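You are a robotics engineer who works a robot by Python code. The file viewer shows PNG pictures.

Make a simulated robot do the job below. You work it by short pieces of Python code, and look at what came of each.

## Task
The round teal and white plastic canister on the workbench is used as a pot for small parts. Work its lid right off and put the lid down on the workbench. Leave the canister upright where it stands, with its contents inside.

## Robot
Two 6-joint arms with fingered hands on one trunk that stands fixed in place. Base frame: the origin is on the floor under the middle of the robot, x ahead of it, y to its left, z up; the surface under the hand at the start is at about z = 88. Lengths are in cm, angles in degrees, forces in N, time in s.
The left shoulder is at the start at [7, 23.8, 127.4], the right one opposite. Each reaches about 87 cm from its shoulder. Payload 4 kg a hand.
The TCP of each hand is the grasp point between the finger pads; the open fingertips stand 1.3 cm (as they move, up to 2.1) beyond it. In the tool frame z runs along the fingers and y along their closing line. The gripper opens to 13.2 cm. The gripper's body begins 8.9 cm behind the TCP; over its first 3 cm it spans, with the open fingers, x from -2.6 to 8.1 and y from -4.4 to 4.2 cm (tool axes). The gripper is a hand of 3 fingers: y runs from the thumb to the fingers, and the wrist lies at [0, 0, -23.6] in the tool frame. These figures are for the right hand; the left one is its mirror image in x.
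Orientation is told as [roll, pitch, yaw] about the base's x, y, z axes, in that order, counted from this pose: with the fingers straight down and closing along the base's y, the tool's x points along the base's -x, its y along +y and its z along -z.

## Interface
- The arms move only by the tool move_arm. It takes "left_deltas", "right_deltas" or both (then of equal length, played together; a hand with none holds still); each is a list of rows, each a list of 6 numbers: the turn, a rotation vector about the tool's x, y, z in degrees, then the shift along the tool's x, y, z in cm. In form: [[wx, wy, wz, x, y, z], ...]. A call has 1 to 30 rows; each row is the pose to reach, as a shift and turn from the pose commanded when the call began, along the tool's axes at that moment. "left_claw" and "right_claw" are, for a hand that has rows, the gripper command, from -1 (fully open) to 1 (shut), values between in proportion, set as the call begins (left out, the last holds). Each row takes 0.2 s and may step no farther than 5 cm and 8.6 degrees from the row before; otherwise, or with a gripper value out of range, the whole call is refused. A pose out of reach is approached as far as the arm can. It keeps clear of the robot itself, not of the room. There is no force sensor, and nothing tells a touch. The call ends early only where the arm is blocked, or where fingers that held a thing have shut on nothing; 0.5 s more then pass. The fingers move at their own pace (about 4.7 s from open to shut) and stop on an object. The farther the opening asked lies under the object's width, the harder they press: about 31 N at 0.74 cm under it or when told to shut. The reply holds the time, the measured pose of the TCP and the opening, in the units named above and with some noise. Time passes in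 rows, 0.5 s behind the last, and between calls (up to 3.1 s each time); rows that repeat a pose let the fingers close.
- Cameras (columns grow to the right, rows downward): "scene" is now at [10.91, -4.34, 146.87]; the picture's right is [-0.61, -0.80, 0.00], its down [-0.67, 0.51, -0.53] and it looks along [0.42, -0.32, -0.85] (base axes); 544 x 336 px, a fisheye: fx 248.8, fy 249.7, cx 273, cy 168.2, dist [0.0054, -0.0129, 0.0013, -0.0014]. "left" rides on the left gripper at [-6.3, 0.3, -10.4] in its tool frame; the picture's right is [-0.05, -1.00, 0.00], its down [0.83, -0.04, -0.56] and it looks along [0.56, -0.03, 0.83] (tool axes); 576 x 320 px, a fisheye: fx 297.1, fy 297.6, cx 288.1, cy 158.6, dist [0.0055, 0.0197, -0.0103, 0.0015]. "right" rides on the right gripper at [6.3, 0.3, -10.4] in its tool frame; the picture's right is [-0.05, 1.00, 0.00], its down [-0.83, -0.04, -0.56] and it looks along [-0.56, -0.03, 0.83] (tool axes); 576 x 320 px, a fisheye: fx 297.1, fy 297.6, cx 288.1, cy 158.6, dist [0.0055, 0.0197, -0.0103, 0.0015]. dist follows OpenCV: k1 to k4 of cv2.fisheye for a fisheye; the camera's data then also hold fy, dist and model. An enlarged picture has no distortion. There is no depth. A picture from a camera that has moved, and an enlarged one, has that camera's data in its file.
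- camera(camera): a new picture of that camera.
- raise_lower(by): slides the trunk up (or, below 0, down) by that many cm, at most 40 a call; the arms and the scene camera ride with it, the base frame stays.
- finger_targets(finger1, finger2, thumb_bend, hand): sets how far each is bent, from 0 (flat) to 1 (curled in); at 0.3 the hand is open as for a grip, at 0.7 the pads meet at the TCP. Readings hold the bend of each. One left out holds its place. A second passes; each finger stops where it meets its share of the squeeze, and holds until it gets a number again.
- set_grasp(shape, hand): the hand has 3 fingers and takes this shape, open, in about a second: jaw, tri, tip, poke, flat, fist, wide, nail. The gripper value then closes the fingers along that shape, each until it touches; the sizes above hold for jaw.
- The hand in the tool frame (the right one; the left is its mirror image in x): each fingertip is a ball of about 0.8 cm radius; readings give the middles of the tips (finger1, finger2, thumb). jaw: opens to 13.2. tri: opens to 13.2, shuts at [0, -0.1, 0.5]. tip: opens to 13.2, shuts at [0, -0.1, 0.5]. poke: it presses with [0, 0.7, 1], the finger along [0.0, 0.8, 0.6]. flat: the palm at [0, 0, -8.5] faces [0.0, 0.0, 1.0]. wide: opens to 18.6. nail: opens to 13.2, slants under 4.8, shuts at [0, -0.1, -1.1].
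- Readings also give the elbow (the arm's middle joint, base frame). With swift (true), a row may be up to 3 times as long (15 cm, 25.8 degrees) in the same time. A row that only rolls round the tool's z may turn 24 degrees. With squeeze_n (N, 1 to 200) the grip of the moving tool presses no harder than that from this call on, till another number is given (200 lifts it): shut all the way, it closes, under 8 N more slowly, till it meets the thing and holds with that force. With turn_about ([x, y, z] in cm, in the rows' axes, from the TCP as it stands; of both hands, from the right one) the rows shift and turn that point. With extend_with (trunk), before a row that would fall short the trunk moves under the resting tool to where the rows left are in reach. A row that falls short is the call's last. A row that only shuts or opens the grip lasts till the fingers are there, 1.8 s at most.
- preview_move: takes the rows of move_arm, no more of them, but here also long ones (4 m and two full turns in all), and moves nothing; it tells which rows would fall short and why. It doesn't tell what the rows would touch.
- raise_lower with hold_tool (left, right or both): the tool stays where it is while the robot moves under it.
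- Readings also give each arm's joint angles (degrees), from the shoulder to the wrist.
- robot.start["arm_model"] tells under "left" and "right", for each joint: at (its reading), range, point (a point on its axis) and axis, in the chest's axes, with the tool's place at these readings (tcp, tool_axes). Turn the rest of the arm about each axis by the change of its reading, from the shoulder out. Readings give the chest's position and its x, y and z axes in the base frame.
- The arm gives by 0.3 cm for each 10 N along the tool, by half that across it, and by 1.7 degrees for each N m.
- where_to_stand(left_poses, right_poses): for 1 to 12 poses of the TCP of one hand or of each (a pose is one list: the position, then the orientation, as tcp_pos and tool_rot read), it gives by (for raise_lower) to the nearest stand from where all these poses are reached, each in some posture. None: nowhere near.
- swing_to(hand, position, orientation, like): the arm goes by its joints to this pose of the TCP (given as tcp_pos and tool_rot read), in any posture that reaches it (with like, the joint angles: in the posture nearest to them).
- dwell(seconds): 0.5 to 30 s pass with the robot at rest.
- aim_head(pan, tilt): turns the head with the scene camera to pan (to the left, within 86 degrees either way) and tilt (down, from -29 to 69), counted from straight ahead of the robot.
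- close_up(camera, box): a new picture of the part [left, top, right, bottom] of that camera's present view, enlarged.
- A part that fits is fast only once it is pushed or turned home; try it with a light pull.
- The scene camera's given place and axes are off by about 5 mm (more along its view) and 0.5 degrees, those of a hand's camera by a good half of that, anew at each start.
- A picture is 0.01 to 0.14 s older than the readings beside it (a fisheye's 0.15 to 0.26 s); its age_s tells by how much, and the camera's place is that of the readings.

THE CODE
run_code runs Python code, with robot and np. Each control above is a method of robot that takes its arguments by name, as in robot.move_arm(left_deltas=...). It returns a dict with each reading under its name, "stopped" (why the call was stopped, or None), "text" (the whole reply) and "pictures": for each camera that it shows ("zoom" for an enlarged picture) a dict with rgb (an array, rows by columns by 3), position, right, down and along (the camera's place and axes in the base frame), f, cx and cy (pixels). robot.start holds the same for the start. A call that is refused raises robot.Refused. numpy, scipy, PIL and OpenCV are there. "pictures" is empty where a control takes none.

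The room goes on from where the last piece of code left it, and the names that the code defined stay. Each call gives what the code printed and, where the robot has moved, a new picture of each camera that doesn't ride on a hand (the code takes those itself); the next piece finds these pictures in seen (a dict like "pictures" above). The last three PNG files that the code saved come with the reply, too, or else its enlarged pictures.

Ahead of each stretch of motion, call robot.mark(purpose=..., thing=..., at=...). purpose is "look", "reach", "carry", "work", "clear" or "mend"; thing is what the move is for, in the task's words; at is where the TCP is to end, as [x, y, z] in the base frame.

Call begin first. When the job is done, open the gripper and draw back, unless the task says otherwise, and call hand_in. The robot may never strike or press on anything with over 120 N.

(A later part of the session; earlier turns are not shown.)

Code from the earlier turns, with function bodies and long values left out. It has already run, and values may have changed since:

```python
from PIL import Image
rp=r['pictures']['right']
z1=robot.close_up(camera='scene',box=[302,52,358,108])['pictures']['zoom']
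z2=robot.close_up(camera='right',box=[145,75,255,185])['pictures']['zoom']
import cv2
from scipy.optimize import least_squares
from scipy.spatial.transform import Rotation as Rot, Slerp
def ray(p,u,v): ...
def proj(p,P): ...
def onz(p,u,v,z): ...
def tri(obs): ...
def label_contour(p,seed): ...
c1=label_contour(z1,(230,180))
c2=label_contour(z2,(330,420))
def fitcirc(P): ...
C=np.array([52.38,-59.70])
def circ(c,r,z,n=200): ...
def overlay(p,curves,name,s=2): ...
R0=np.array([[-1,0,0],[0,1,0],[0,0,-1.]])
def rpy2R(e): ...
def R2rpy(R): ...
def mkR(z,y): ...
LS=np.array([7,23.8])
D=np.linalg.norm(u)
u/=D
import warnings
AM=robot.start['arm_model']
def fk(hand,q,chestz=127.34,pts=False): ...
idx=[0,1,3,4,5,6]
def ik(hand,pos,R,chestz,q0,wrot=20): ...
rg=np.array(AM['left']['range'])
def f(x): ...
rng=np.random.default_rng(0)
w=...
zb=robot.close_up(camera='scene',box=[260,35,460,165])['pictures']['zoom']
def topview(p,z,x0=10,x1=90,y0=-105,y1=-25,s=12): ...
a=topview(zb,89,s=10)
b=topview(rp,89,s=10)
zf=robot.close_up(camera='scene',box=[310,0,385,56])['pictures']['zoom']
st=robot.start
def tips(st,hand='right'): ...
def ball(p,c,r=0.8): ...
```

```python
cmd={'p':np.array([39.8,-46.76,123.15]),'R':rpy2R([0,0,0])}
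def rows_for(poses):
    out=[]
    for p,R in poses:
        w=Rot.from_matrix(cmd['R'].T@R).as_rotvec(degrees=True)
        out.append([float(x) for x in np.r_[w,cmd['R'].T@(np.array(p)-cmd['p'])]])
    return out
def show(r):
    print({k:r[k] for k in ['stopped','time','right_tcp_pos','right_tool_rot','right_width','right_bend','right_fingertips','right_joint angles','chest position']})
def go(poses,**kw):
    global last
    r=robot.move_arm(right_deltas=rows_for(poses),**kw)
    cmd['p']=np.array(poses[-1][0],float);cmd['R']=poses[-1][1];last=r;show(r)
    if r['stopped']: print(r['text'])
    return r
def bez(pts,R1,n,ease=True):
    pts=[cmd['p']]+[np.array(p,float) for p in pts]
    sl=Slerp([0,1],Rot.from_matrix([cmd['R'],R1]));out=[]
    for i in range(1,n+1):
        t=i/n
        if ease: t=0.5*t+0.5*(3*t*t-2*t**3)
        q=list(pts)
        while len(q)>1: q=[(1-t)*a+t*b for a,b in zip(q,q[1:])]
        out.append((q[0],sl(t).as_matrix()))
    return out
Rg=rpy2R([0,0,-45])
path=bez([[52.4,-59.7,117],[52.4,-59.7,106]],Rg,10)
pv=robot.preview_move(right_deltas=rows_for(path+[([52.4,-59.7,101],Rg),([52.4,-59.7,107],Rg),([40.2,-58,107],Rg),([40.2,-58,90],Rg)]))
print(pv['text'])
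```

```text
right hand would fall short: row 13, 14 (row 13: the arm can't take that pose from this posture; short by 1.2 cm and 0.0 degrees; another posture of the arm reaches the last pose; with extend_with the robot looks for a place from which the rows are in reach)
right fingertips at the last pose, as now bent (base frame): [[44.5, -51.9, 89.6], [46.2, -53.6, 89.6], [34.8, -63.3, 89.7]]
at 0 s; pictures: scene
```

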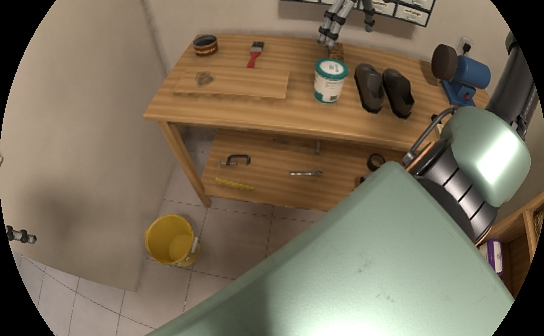

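```python
q=np.array(st['right_joint angles'])
for p,R in path+[([52.4,-59.7,101],Rg)]:
    q,e=ik('right',np.array(p),R,127.34,q);print(np.round(p,1),q.round(0),round(e,2))
qg=q.copy()
for ang in [-15,-8,8,15]:
    R=Rg@Rot.from_rotvec([ang,0,0],degrees=True).as_matrix()
    q,e=ik('right',np.array([52.4,-59.7,101.5]),R,127.34,qg);print('tilt',ang,q.round(0),round(e,2))
for tgt in [(40.2,-58),(51,-47.3)]:
    q=qg.copy()
    for p in [[52.4,-59.7,106],[(52.4+tgt[0])/2,(-59.7+tgt[1])/2,106],[*tgt,105],[*tgt,98],[*tgt,90.5]]:
        q,e=ik('right',np.array(p),Rg,127.34,q);print(np.round(p,1),q.round(0),round(e,2))
pv=robot.preview_move(right_deltas=rows_for(path+[([52.4,-59.7,101],Rg),([52.4,-59.7,106],Rg),([51,-47.3,105],Rg),([51,-47.3,90],Rg)]))
print(pv['text'])
```

```text
[ 41.4 -48.4 122.3] [  1. 126.   0.  98. -54.  86.  99.] 0.0
[ 43.3 -50.4 121.2] [ -5. 128.   0.  92. -52.  83.  99.] 0.0
[ 45.5 -52.6 119.7] [-12. 129.   0.  86. -50.  80.  98.] 0.0
[ 47.5 -54.7 117.8] [-20. 131.   0.  79. -47.  78.  98.] 0.0
[ 49.2 -56.5 115.8] [-27. 132.   0.  73. -43.  75.  99.] 0.0
[ 50.6 -57.9 113.6] [-34. 133.   0.  67. -39.  73. 101.] 0.0
[ 51.6 -58.8 111.4] [-39. 134.   0.  63. -36.  71. 104.] 0.0
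[ 52.1 -59.4 109.2] [-43. 134.   0.  61. -34.  69. 107.] 0.0
[ 52.3 -59.6 107.4] [-46. 134.   0.  60. -33.  67. 110.] 0.0
[ 52.4 -59.7 106. ] [-48. 134.   0.  60. -32.  66. 112.] 0.0
[ 52.4 -59.7 101. ] [-54. 134.   0.  60. -29.  60. 111.] 0.0
tilt -15 [-49. 126.   0.  62. -21.  57. 100.] 0.0
tilt -8 [-51. 130.   0.  62. -25.  58. 106.] 0.0
tilt 8 [-57. 139.   0.  58. -33.  64. 115.] 0.0
tilt 15 [-60. 143.   0.  56. -35.  67. 119.] 0.0
[ 52.4 -59.7 106. ] [-48. 134.   0.  60. -32.  66. 112.] 0.0
[ 46.3 -58.8 106. ] [-29. 121.   0.  79. -55.  67. 125.] 0.0
[ 40.2 -58.  105. ] [  2.  90.   0.  91. -90.  94. 136.] 0.87
[ 40.2 -58.   98. ] [-10.  90.   0.  91. -90.  81. 136.] 0.57
[ 40.2 -58.   90.5] [  -6.   74.    0.   89. -106.   83.  134.] 0.0
[ 52.4 -59.7 106. ] [-48. 134.   0.  60. -32.  66. 112.] 0.0
[ 51.7 -53.5 106. ] [-40. 136.   0.  76. -38.  61. 124.] 0.0
[ 51.  -47.3 105. ] [-37. 139.   0.  88. -40.  55. 133.] 0.0
[ 51.  -47.3  98. ] [-47. 140.   0.  87. -38.  46. 132.] 0.0
[ 51.  -47.3  90.5] [-59. 143.   0.  83. -31.  37. 128.] 0.0
every row is in reach
right fingertips at the last pose, as now bent (base frame): [[55.3, -41.2, 89.6], [57.0, -42.9, 89.6], [45.6, -52.6, 89.7]]
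at 0 s; pictures: scene
```

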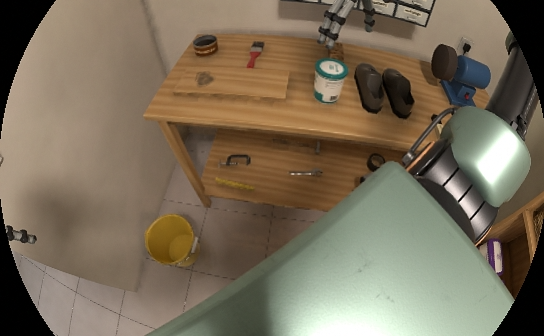

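```python
robot.mark(purpose='reach',thing='lid of the teal and white canister',at=[52.4,-59.7,101.5])
r=go(path)
hov=r
h1=robot.camera(camera='right')['pictures']['right']
Image.fromarray(h1['rgb']).resize((1152,640),Image.LANCZOS).save('h1.png')
uv=proj(h1,circ(C,5.8,101.4));print(uv.min(0),uv.max(0))
b=[int(max(0,uv[:,0].min())),int(max(0,uv[:,1].min())),int(uv[:,0].max()),int(uv[:,1].max())]
z3=robot.close_up(camera='right',box=b)['pictures']['zoom']
overlay(z3,[circ(C,5.35,101.4),circ(C,3.83,101.4)],'z3.png')
z4=robot.close_up(camera='scene',box=[295,35,375,110])['pictures']['zoom']
overlay(z4,[ball(z4,t) for t in tips(r)]+[circ(C,3.83,101.4)],'z4.png')
```

```text
{'stopped': None, 'time': 2.5, 'right_tcp_pos': [52.48, -59.75, 105.96], 'right_tool_rot': [0.0, 0.2, -45.0], 'right_width': 13.17, 'right_bend': [0.3, 0.3, 0.3], 'right_fingertips': [[1.27, 7.33, 0.42], [-1.13, 7.39, 0.51], [0.09, -7.48, 0.49]], 'right_joint angles': [-46.8, 133.9, 0.0, 61.2, -32.7, 65.8, 112.6], 'chest position': [0.29, -0.13, 127.34]}
[184.37784999  -9.41816945] [392.36209837 184.33202612]
at 3 s; pictures: scene, h1.png, z3.png, z4.png
```

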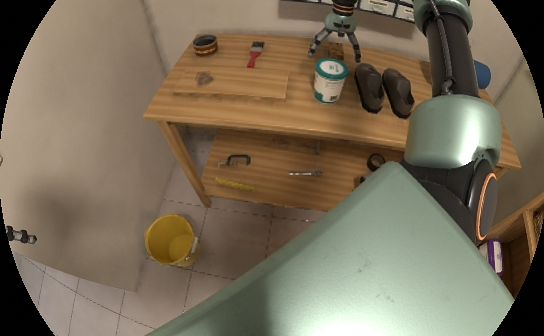

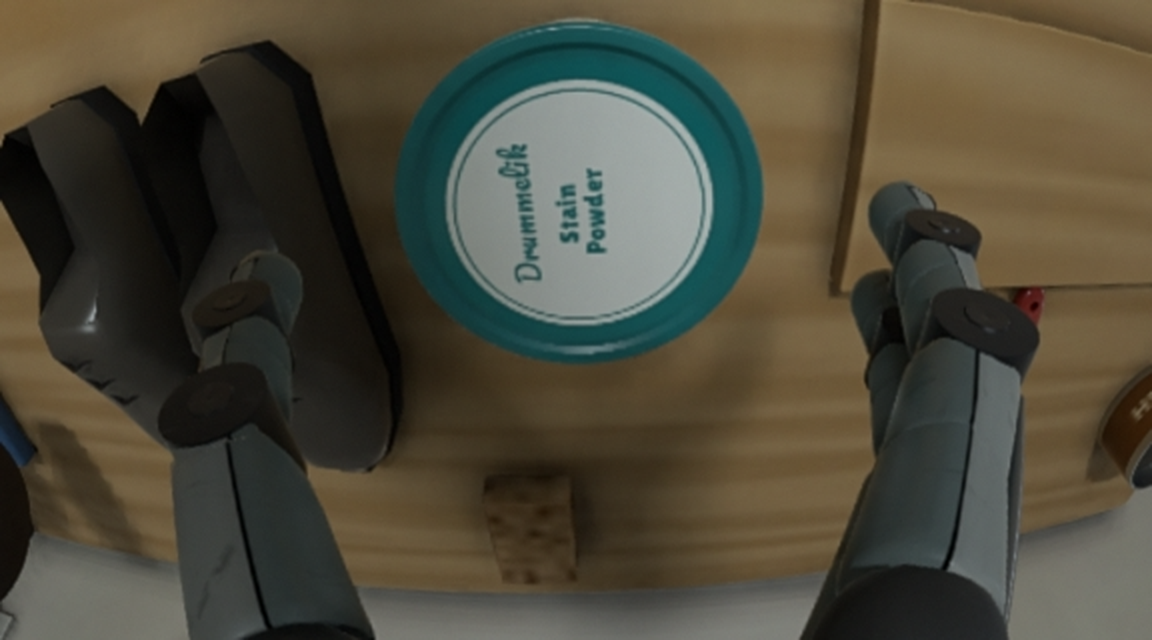

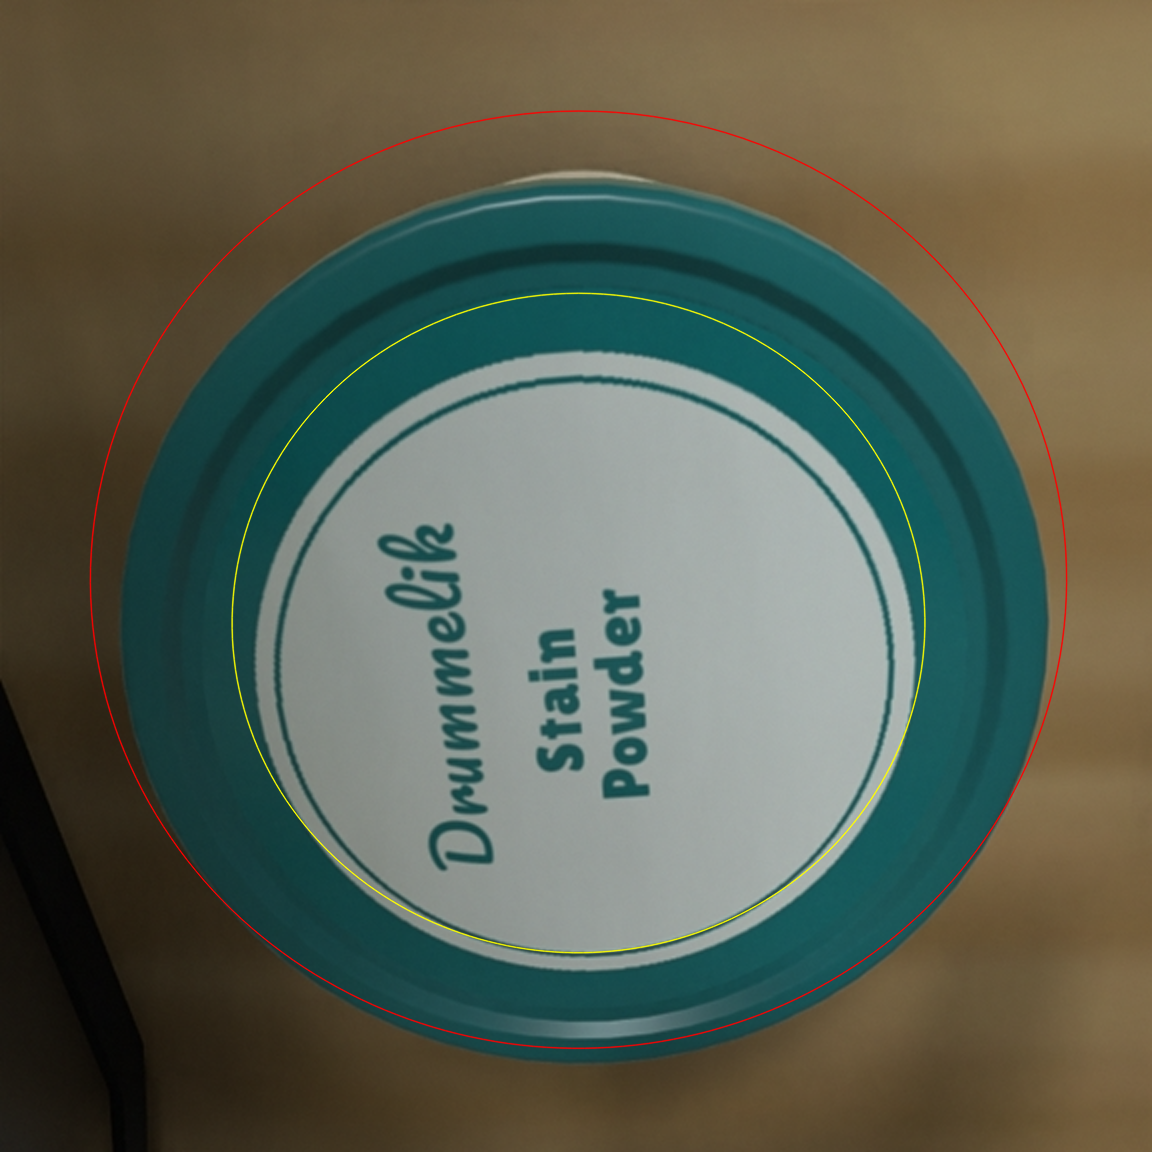

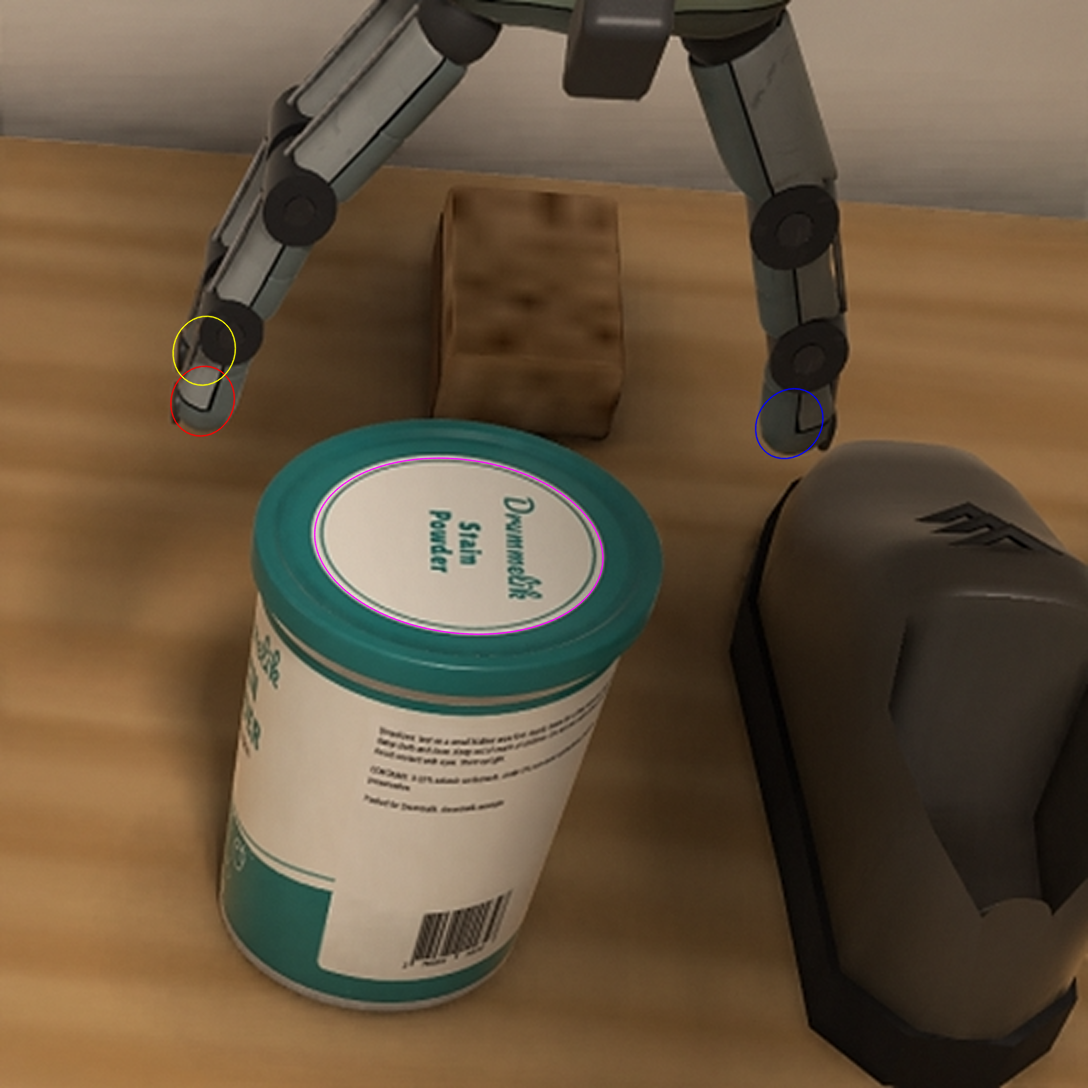

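```python
c3=label_contour(z3,(380,330)); c4=label_contour(z4,(190,270))
for zz in [100,100.3,100.6,101,101.4]:
    print(zz,[(f[0].round(2),round(f[1],3),round(f[2],3)) for f in [fitcirc(np.array([onz(p,u,v,zz) for u,v in c[::4]])) for p,c in((z1,c1),(z2,c2),(z3,c3),(z4,c4))]])
def adj(p,e):
    q=dict(p);B=np.c_[p['right'],p['down'],p['along']]
    q['position']=p['position']+B@e[:3];B2=B@Rot.from_rotvec(e[3:],degrees=True).as_matrix()
    q['right'],q['down'],q['along']=B2.T;return q
def onzv(p,uv,z):
    d=np.c_[(uv[:,0]-p['cx'])/p['f'],(uv[:,1]-p['cy'])/p['f'],np.ones(len(uv))]@np.array([p['right'],p['down'],p['along']])
    return p['position']+d*((z-p['position'][2])/d[:,2])[:,None]
T0=tips(st);T1=tips(hov)
def res(x):
    c=x[:2];zl=x[2];rl=x[3];es=x[4:10];eh=x[10:16];out=[]
    for p,cc,e in((z1,c1,es),(z2,c2,eh),(z3,c3,eh),(z4,c4,es)):
        cc=cc[np.linspace(0,len(cc)-1,24).astype(int)]
        P=onzv(adj(p,e),cc,zl);out+=list((np.linalg.norm(P[:,:2]-c,axis=1)-rl)/0.12)
    for p,T,off in((zf,T0,(0,-2)),(z4,T1,(0,-1.5))):
        out+=list(((proj(adj(p,es),T)-proj(p,T)-off)/3).ravel())
    out+=list(es/np.array([.5,.5,.8,.5,.5,.5]))+list(eh/np.array([.3,.3,.4,.3,.3,.3]))
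    return np.array(out)
s=least_squares(res,np.r_[C,101,3.8,np.zeros(12)])
print(s.x.round(2));print(np.sqrt(np.diag(np.linalg.inv(s.jac.T@s.jac))).round(2),s.cost)
zt=robot.close_up(camera='right',box=[80,100,180,200])['pictures']['zoom']
zg=robot.close_up(camera='right',box=[400,80,500,180])['pictures']['zoom']
nom=dict(hov);nom['right_fingertips']=[[1.2,7.4,.5],[-1.2,7.4,.5],[0,-7.5,.42]]
overlay(zt,[ball(zt,t) for t in tips(nom)[2:]],'zt.png');overlay(zg,[ball(zg,t) for t in tips(nom)[:2]],'zg.png')
```

```text
100 [(array([ 53.7 , -61.41]), np.float64(4.005), np.float64(0.018)), (array([ 53.15, -60.29]), np.float64(3.947), np.float64(0.009)), (array([ 53.11, -60.4 ]), np.float64(4.017), np.float64(0.007)), (array([ 53.71, -61.43]), np.float64(3.995), np.float64(0.025))]
100.3 [(array([ 53.43, -61.04]), np.float64(3.979), np.float64(0.017)), (array([ 52.98, -60.17]), np.float64(3.912), np.float64(0.009)), (array([ 53.02, -60.31]), np.float64(3.944), np.float64(0.007)), (array([ 53.44, -61.07]), np.float64(3.97), np.float64(0.025))]
100.6 [(array([ 53.16, -60.68]), np.float64(3.954), np.float64(0.017)), (array([ 52.8 , -60.05]), np.float64(3.877), np.float64(0.009)), (array([ 52.94, -60.21]), np.float64(3.871), np.float64(0.007)), (array([ 53.17, -60.7 ]), np.float64(3.944), np.float64(0.025))]
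101 [(array([ 52.79, -60.19]), np.float64(3.919), np.float64(0.017)), (array([ 52.57, -59.88]), np.float64(3.83), np.float64(0.009)), (array([ 52.82, -60.08]), np.float64(3.773), np.float64(0.007)), (array([ 52.8 , -60.22]), np.float64(3.91), np.float64(0.025))]
101.4 [(array([ 52.43, -59.7 ]), np.float64(3.885), np.float64(0.017)), (array([ 52.34, -59.71]), np.float64(3.783), np.float64(0.009)), (array([ 52.7 , -59.95]), np.float64(3.675), np.float64(0.006)), (array([ 52.44, -59.73]), np.float64(3.876), np.float64(0.025))]
[ 5.2840e+01 -6.0290e+01  1.0083e+02  3.9100e+00  4.0000e-02 -9.0000e-02
  6.0000e-02 -1.1000e-01 -0.0000e+00 -2.0000e-02 -9.0000e-02  1.3000e-01
 -3.7000e-01 -6.0000e-02 -9.0000e-02 -1.0000e-02]
[0.12 0.14 0.15 0.02 0.21 0.23 0.32 0.16 0.17 0.28 0.11 0.14 0.18 0.2
 0.23 0.27] 1.9602512061036104
at 3 s; pictures: zt.png, zg.png
```

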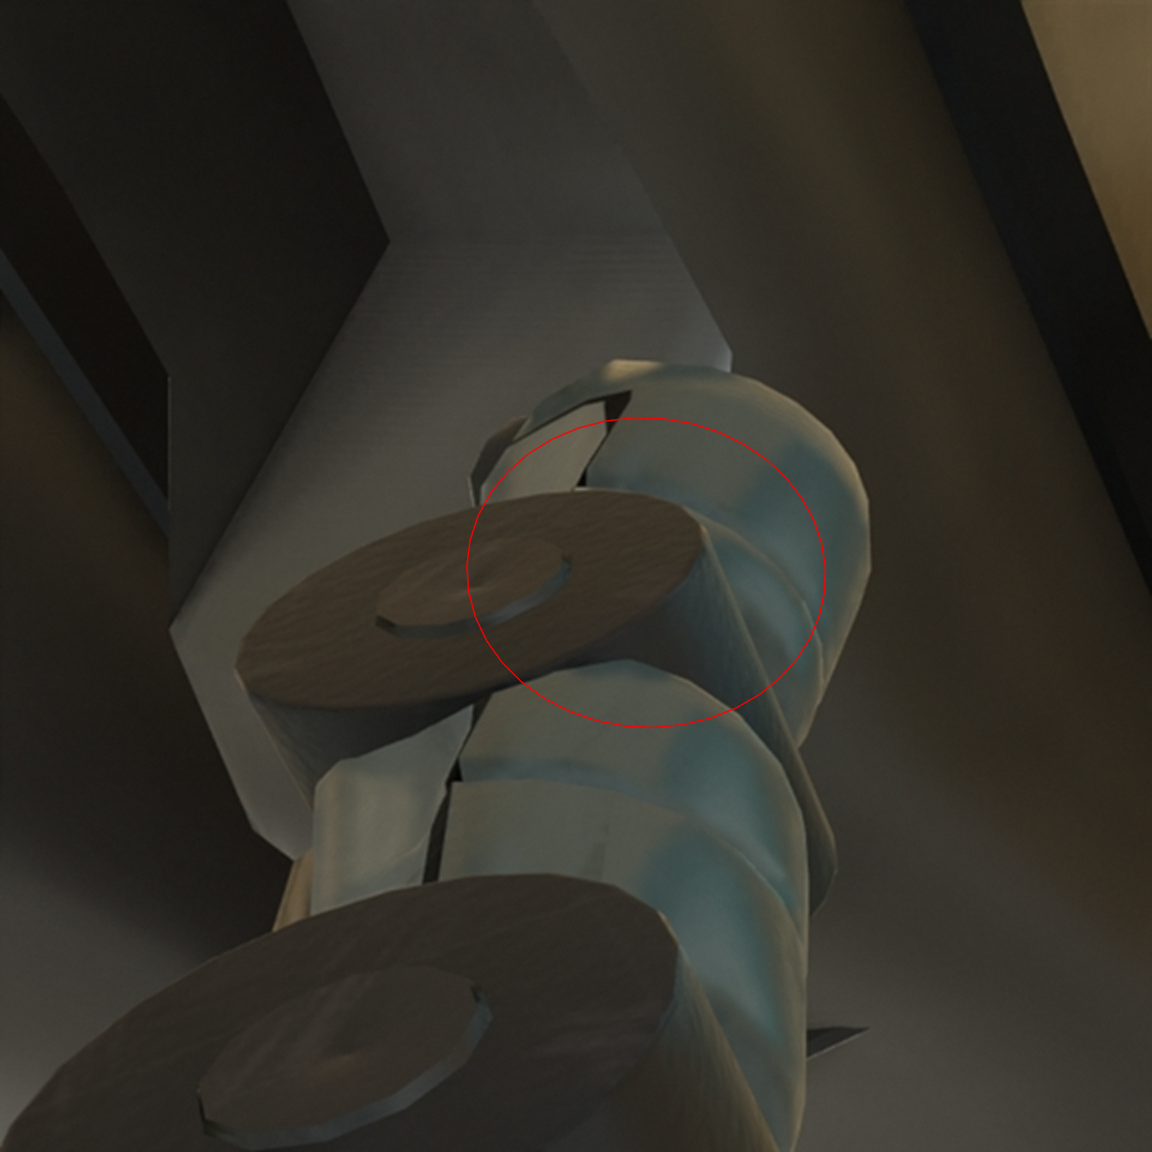

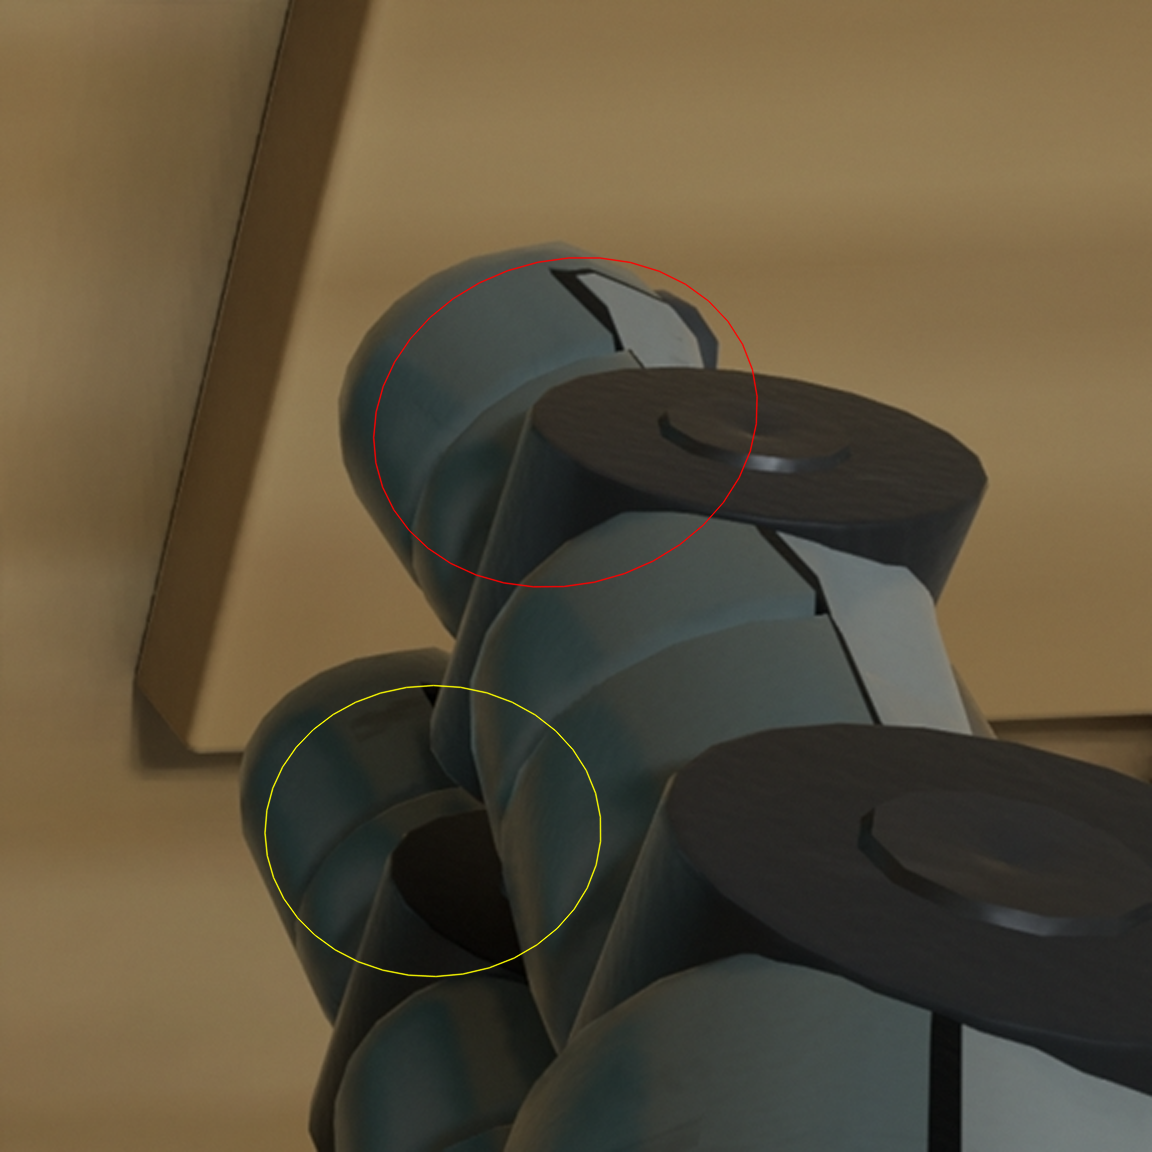

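```python
C=s.x[:2].copy();ES=s.x[4:10].copy();EH=s.x[10:16].copy()
A1,A2,A3=adj(z1,ES),adj(z2,EH),adj(z3,EH)
cur=[circ(C,5.45,100.9),circ(C,5.47,100.05),circ(C,4.55,88.4),circ(C,5.1,99.5)]
overlay(A1,cur,'o1.png');overlay(A2,cur,'o2.png');overlay(A3,cur,'o3.png')
print('board top corner',tri([(adj(zb,ES),122/2,528/2),(adj(zg,EH),193/2,750/2)]))
print('board low corner',[onz(adj(zg,EH),133/2,685/2,z).round(2) for z in (88,88.5,89)])
print('board near corner',tri([(adj(zb,ES),104/2,645/2),(adj(rp,EH),598/2,275/2)]),onz(adj(zb,ES),102/2,660/2,88.3))
for u,v in [(0,757),(200,780),(400,800),(600,824)]: print('edge',onz(adj(zb,ES),u/2,v/2,88.3).round(1))
```

```text
board top corner (array([ 69.81448832, -57.13993409,  90.08706628]), [0.026821926469653735, 0.026821926469662808])
board low corner [array([ 70.02, -57.25,  88.  ]), array([ 69.64, -57.22,  88.5 ]), array([ 69.26, -57.18,  89.  ])]
board near corner (array([ 58.48130447, -45.84967829,  90.09037436]), [0.027908828988819297, 0.027908828988805107]) [ 58.58634138 -45.83937225  88.3       ]
edge [ 54.9 -32.3  88.3]
edge [ 43.3 -43.6  88.3]
edge [ 32.3 -54.7  88.3]
edge [ 21.3 -65.3  88.3]
at 3 s; pictures: o1.png, o2.png, o3.png
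```

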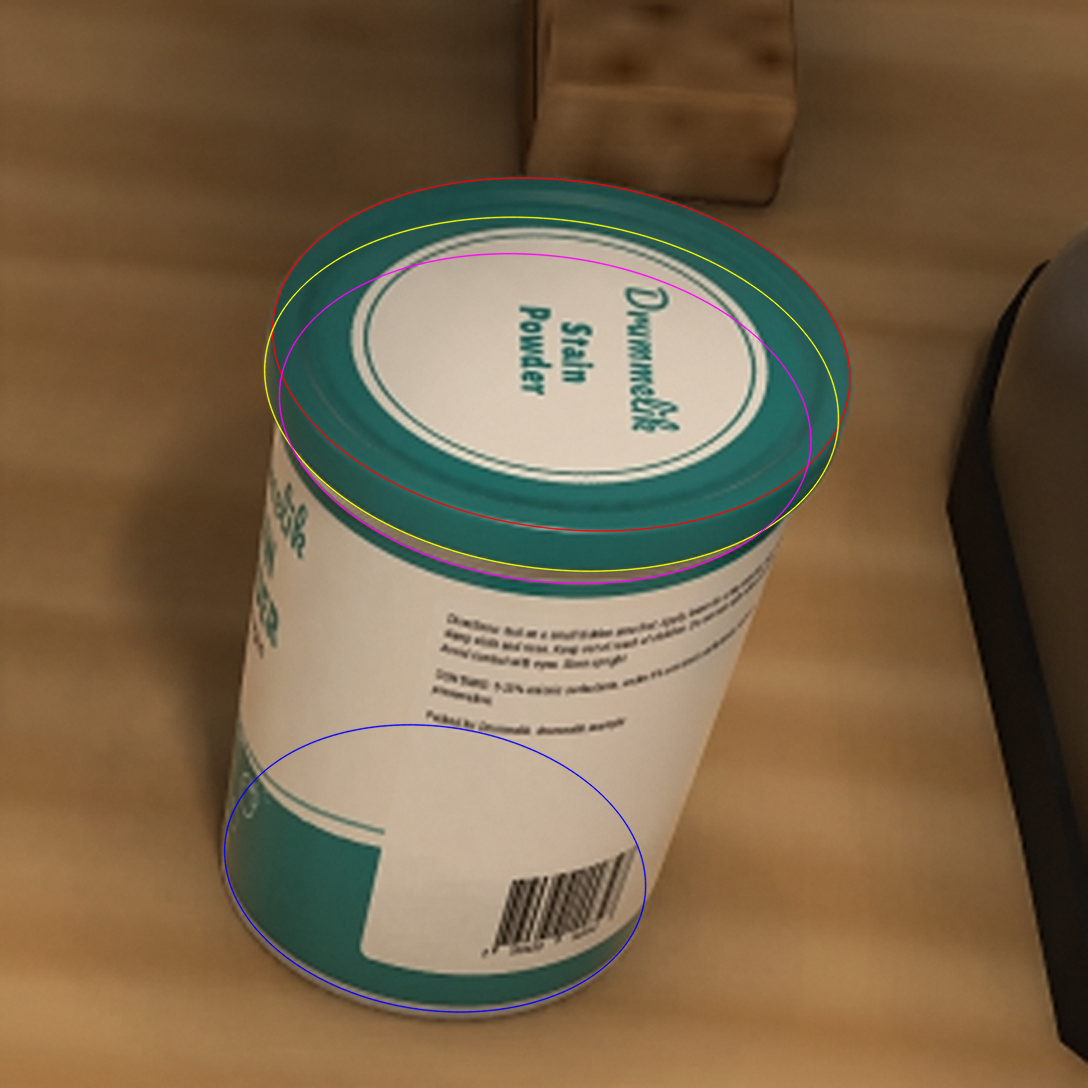

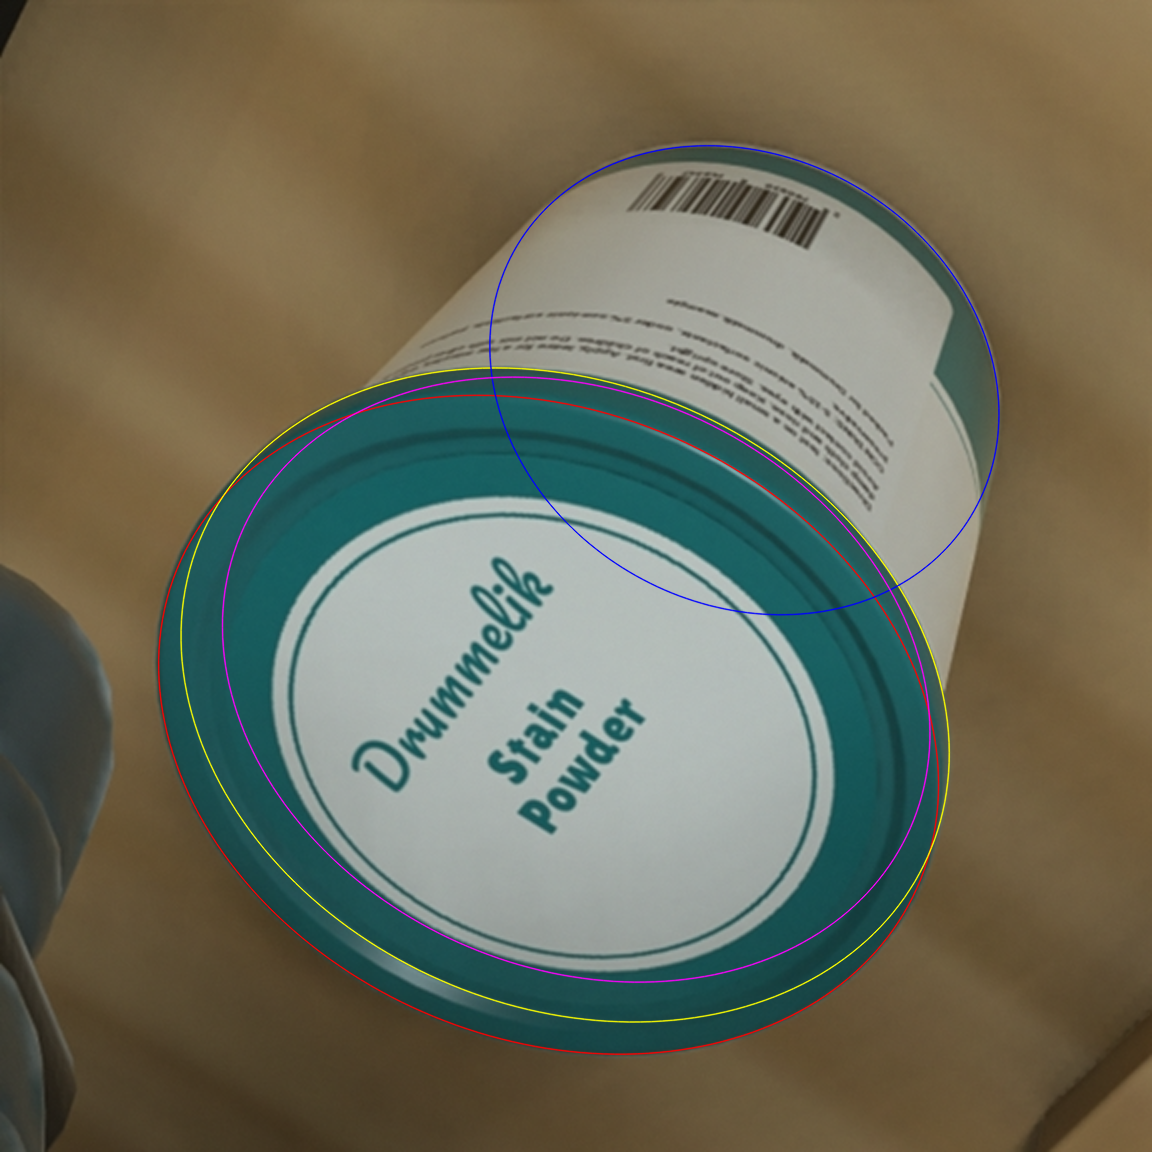

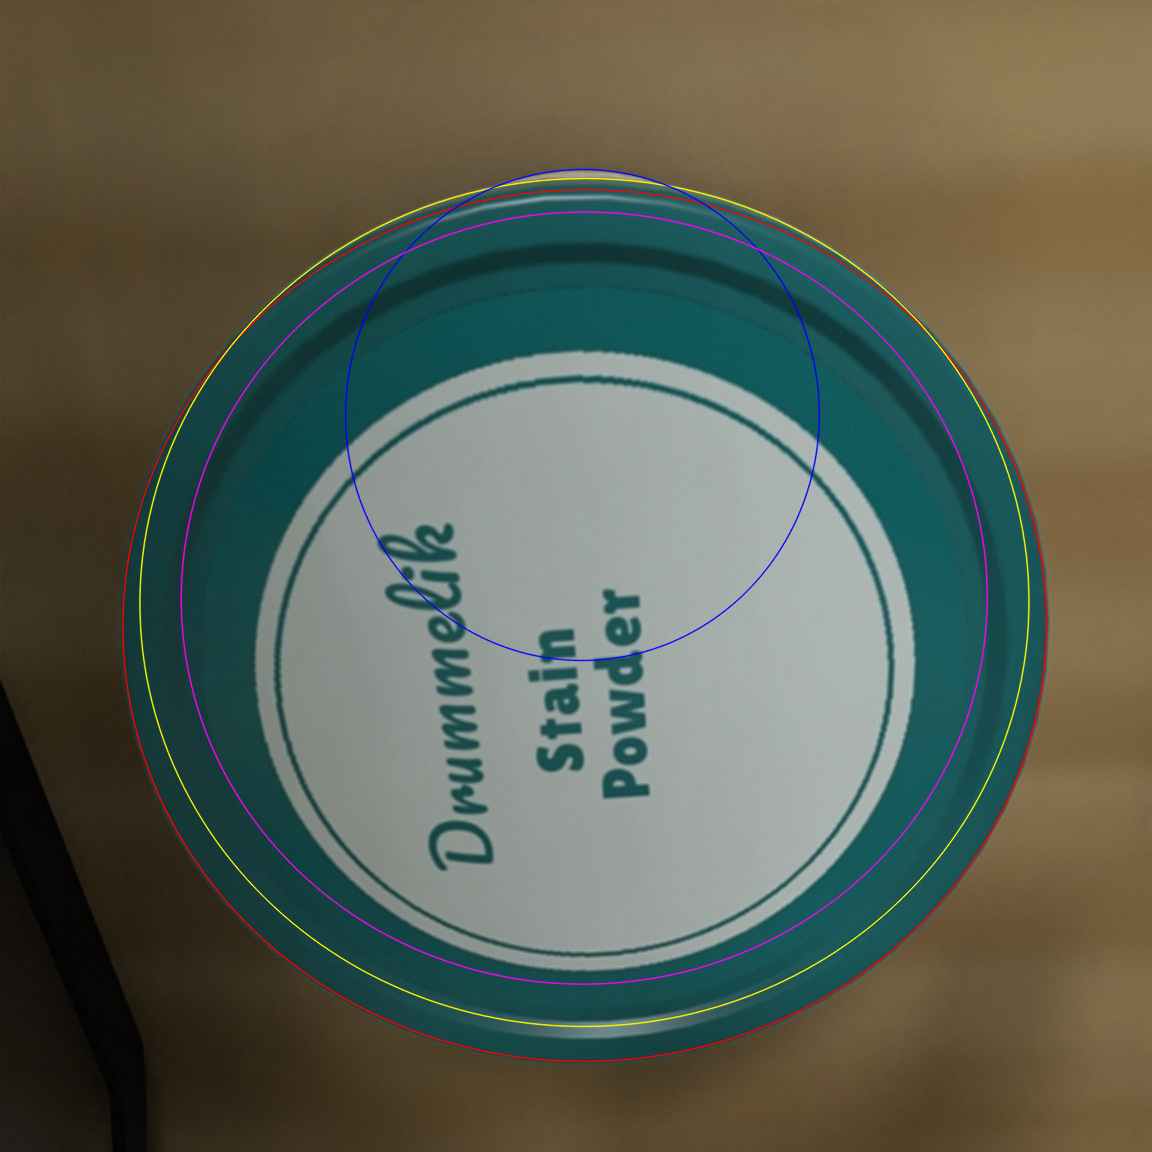

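```python
G=np.array([C[0]-0.04,C[1]+0.03,101.25])
robot.mark(purpose='reach',thing='lid of the teal and white canister',at=[float(v) for v in G])
r=go(bez([G+[0,0,2],G],Rg,4),right_claw=-0.9)
r=go([(G,Rg)],right_claw=1,squeeze_n=30)
def look(tag,box=[295,40,370,112]):
    a=robot.close_up(camera='scene',box=box)['pictures']['zoom'];a=adj(a,ES)
    overlay(a,[circ(C,5.47,100.05),circ(C,4.55,88.3)],tag+'_s.png')
    h=adj(robot.camera(camera='right')['pictures']['right'],EH)
    Image.fromarray(h['rgb']).resize((1152,640),Image.LANCZOS).save(tag+'_h.png')
    return a,h
g0=r;ga,gh=look('g')
print(tips(r).round(2))
```

```text
{'stopped': None, 'time': 3.9, 'right_tcp_pos': [52.9, -60.36, 101.38], 'right_tool_rot': [-0.1, 0.1, -45.0], 'right_width': 12.56, 'right_bend': [0.32, 0.32, 0.32], 'right_fingertips': [[1.13, 6.96, 0.55], [-1.28, 7.0, 0.62], [0.0, -7.19, 0.37]], 'right_joint angles': [-54.4, 134.4, 0.0, 58.6, -28.3, 61.1, 109.7], 'chest position': [0.3, -0.13, 127.34]}
{'stopped': None, 'time': 6.3, 'right_tcp_pos': [52.72, -60.26, 101.27], 'right_tool_rot': [-0.2, 0.1, -45.0], 'right_width': 10.13, 'right_bend': [0.39, 0.39, 0.4], 'right_fingertips': [[1.12, 5.83, 0.57], [-1.16, 5.9, 0.62], [0.0, -6.11, 0.52]], 'right_joint angles': [-54.3, 134.4, 0.0, 58.9, -28.5, 61.1, 110.0], 'chest position': [0.31, -0.1, 127.33]}
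[[ 56.05 -55.35 100.68]
 [ 57.71 -56.91 100.63]
 [ 48.4  -64.58 100.77]]
at 6 s; pictures: scene, g_s.png, g_h.png
```

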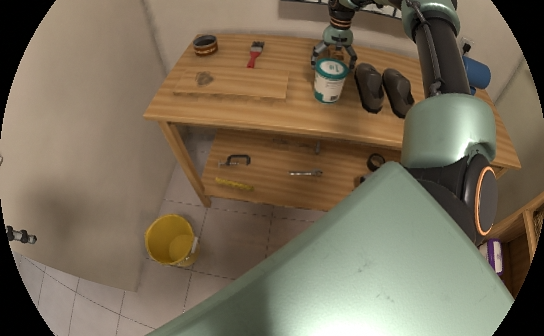

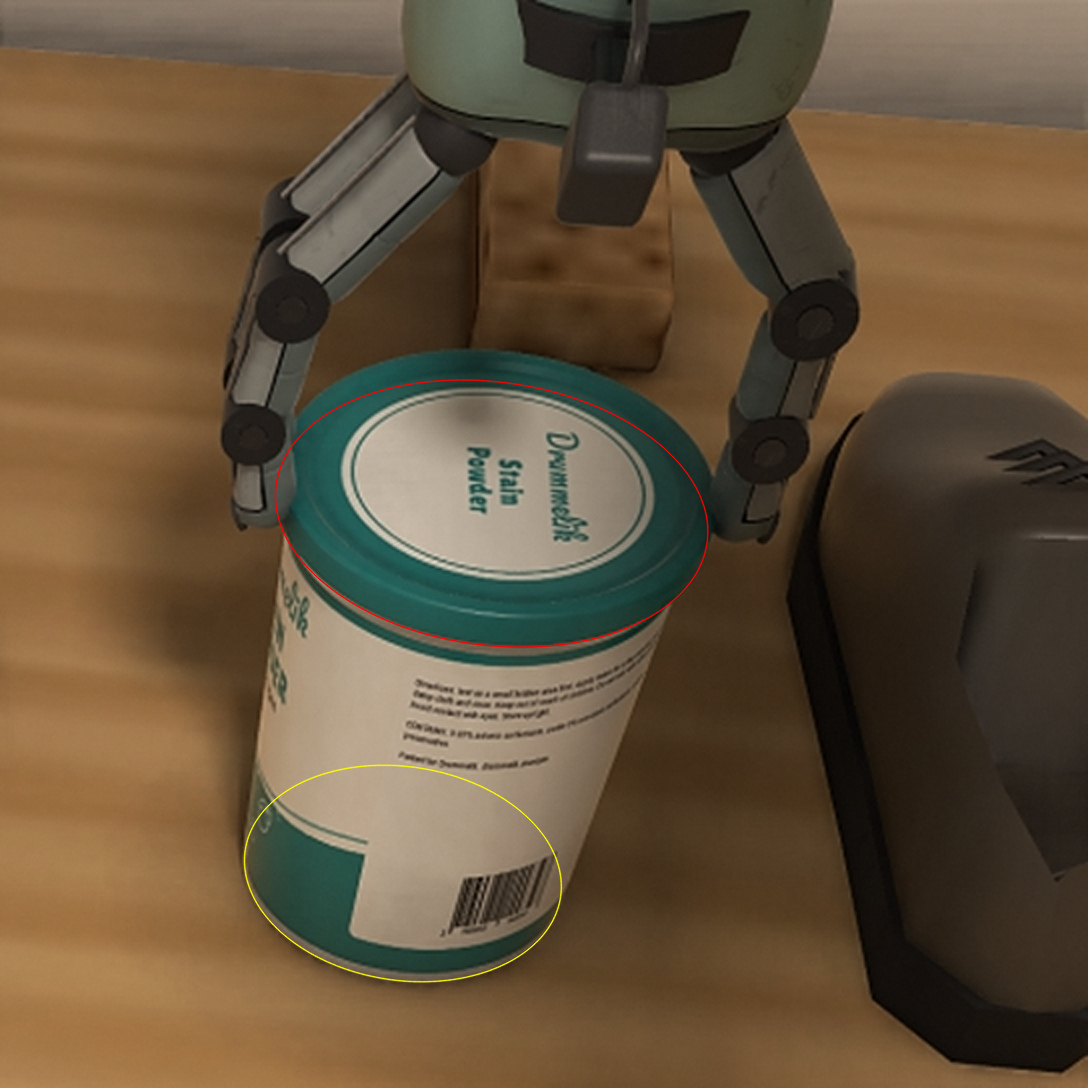

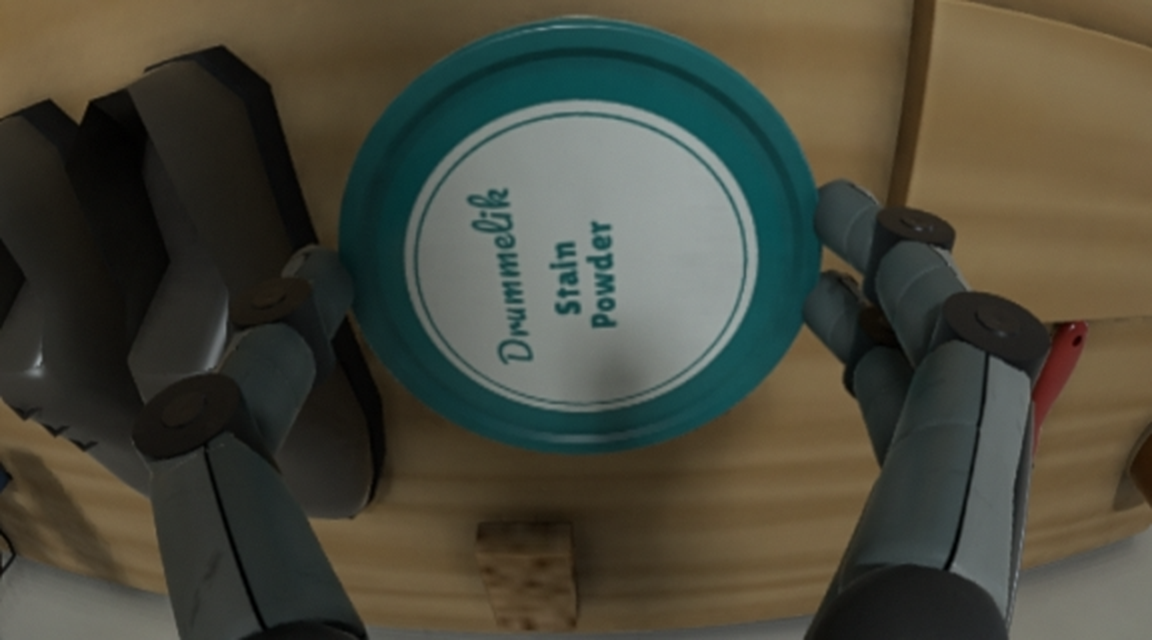

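```python
Lt=np.array([0,0,0.55]);L0=G+Rg@Lt;yd=Rg[:,1]
def peel(th,press,lag=3.5):
    R=Rg@Rot.from_rotvec([th,0,0],degrees=True).as_matrix()
    ph=np.radians(max(0,th-lag))
    L=L0+yd*5.3*(1-np.cos(ph))+np.array([0,0,5.3*np.sin(ph)-press])
    return (L-R@Lt,R)
P=[peel(0.3,0.25),peel(1,0.45)]+[peel(t,0.45) for t in (2,3,4,5,6,7,8,9)]
robot.mark(purpose='work',thing='lid of the teal and white canister',at=[float(v) for v in P[-1][0]])
r=go(P,right_claw=-0.40)
pa,ph_=look('p')
print(tips(r).round(2))
```

```text
{'stopped': None, 'time': 8.8, 'right_tcp_pos': [53.0, -60.04, 102.25], 'right_tool_rot': [-9.3, -0.4, -45.0], 'right_width': 4.56, 'right_bend': [0.57, 0.57, 0.56], 'right_fingertips': [[1.29, 2.98, 0.56], [-1.2, 2.95, 0.54], [0.07, -2.97, 0.32]], 'right_joint angles': [-57.5, 139.8, 0.0, 56.3, -32.8, 64.9, 115.4], 'chest position': [0.12, 0.1, 127.24]}
[[ 54.11 -57.12 101.21]
 [ 55.85 -58.9  101.25]
 [ 50.84 -62.1  102.41]]
at 9 s; pictures: scene, p_s.png, p_h.png
```

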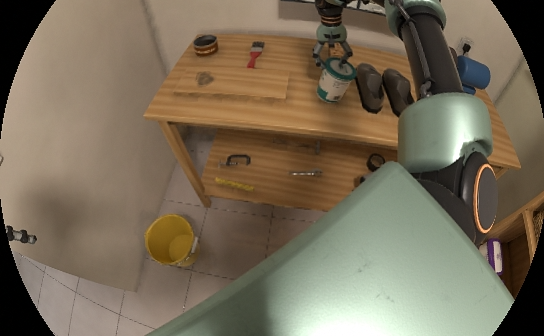

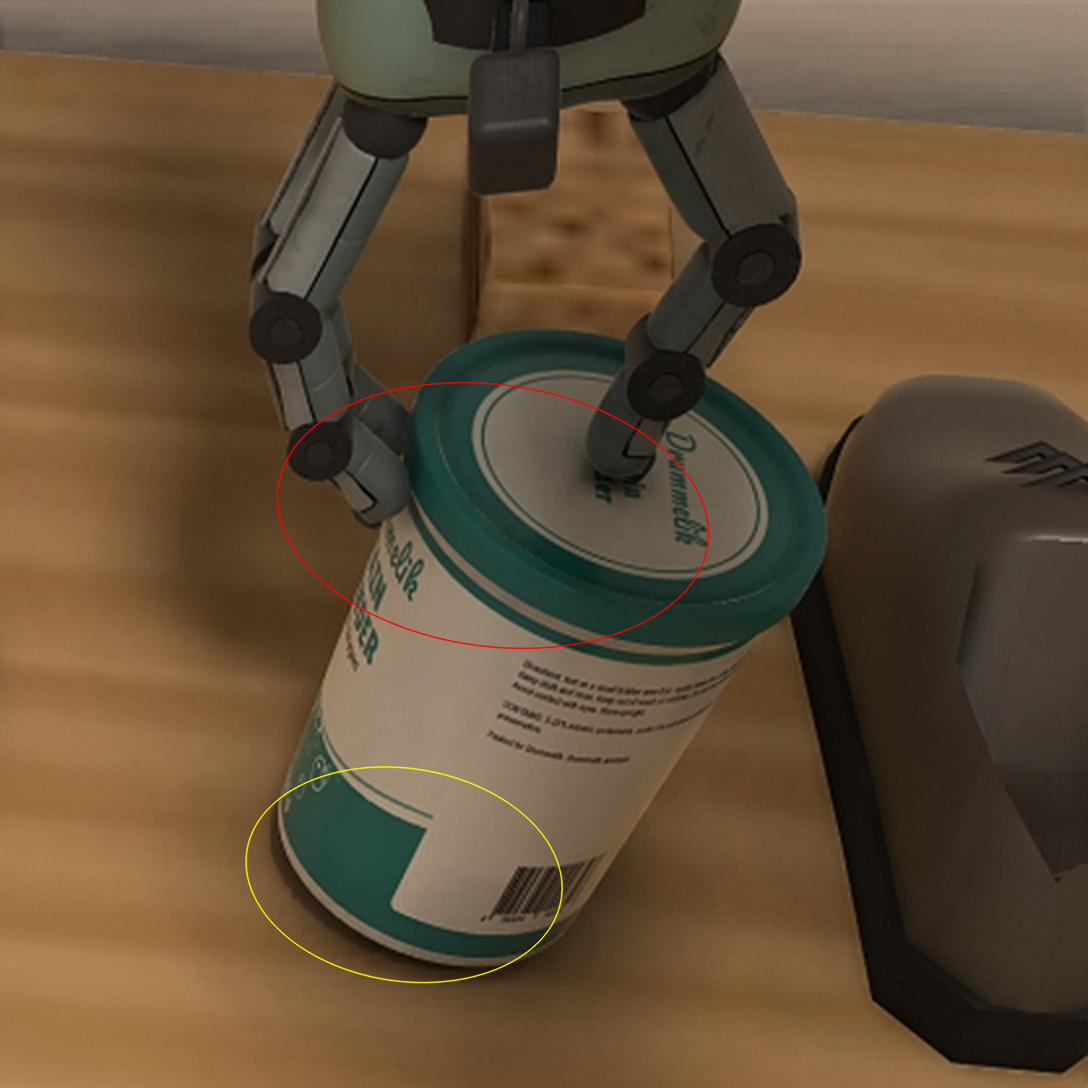

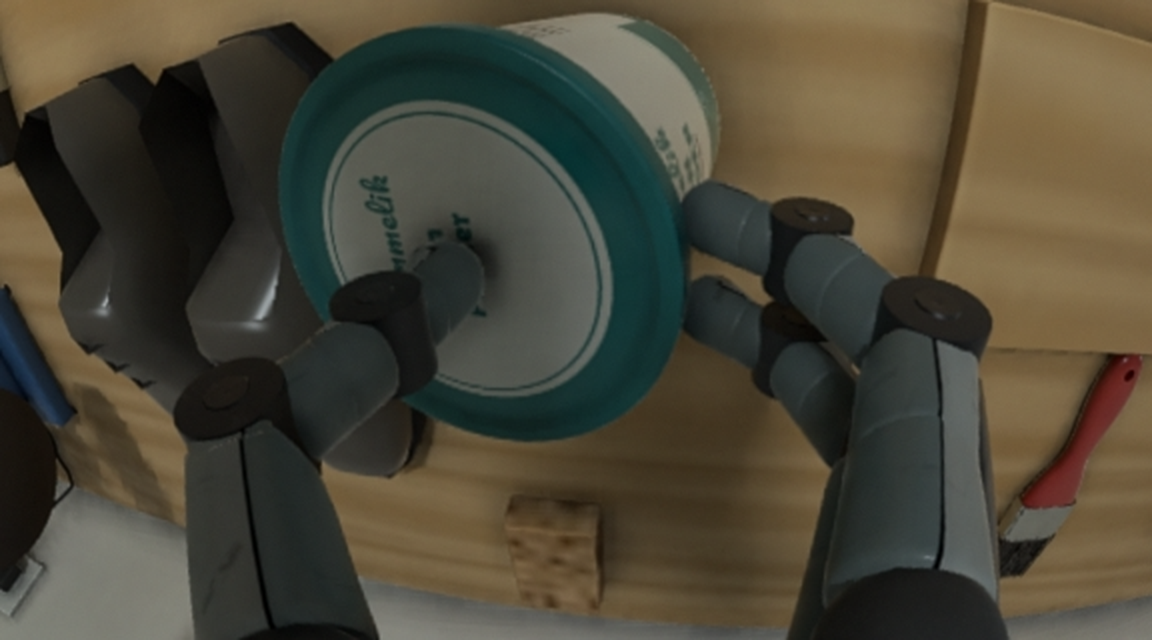

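```python
rr=robot.camera(camera='right');print(rr['text'])
qa,qh=look('q')
qz=adj(robot.close_up(camera='right',box=[280,50,420,200])['pictures']['zoom'],EH)
Image.fromarray(qz['rgb']).resize((1152,1152),Image.LANCZOS).save('q_z.png')
# fit pose of label circle from hand-picked label edge points
ps=np.array([(472,435),(500,385),(565,370),(740,445),(768,510),(740,565),(670,578),(560,545),(495,490)])/2
phh=np.array([(323,215),(350,135),(435,100),(530,135),(595,215),(612,290),(580,370),(510,397)])/2
def can_circ(x,r,z,n=400):
    return Rot.from_rotvec([x[3],x[4],0],degrees=True).apply(circ([0,0],r,z-100.83,n))+x[:3]
def rs(x):
    o=[]
    for p,pt in((pa,ps),(ph_,phh)):
        uv=proj(p,can_circ(x,3.91,100.83,3000));o+=[np.min(np.linalg.norm(uv-q,axis=1)) for q in pt]
    return o
sx=least_squares(rs,[50.5,-62.5,101.5,8,-8],diff_step=1e-3).x
print(sx.round(2),np.round(rs(sx),1));b=can_circ(sx,4.5,88.3);print(b.mean(0),b[np.argmin(b[:,2])])
Rc=Rot.from_rotvec([sx[3],sx[4],0],degrees=True)
for t in tips(r):
    v=Rc.inv().apply(t-sx[:3]);print(np.hypot(*v[:2]).round(2),(v[2]+100.83).round(2))
print(cmd)
```

```text
taken
[ 50.74 -62.25 101.46   6.23  -7.89] [1.2 0.3 0.3 1.9 1.  1.7 0.2 1.4 1.9 1.7 1.5 0.3 1.6 1.6 1.2 0.5 0.6]
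[ 52.46806113 -60.89153177  89.12756099] [ 48.98189611 -63.64049822  88.34055918]
6.01 99.56
5.98 99.56
0.34 101.74
{'p': array([ 52.87663715, -60.17761497, 101.30121108]), 'R': array([[-0.70710678,  0.69840112, -0.11061587],
       [ 0.70710678,  0.69840112, -0.11061587],
       [ 0.        , -0.15643447, -0.98768834]])}
at 9 s; pictures: q_s.png, q_h.png, q_z.png
```

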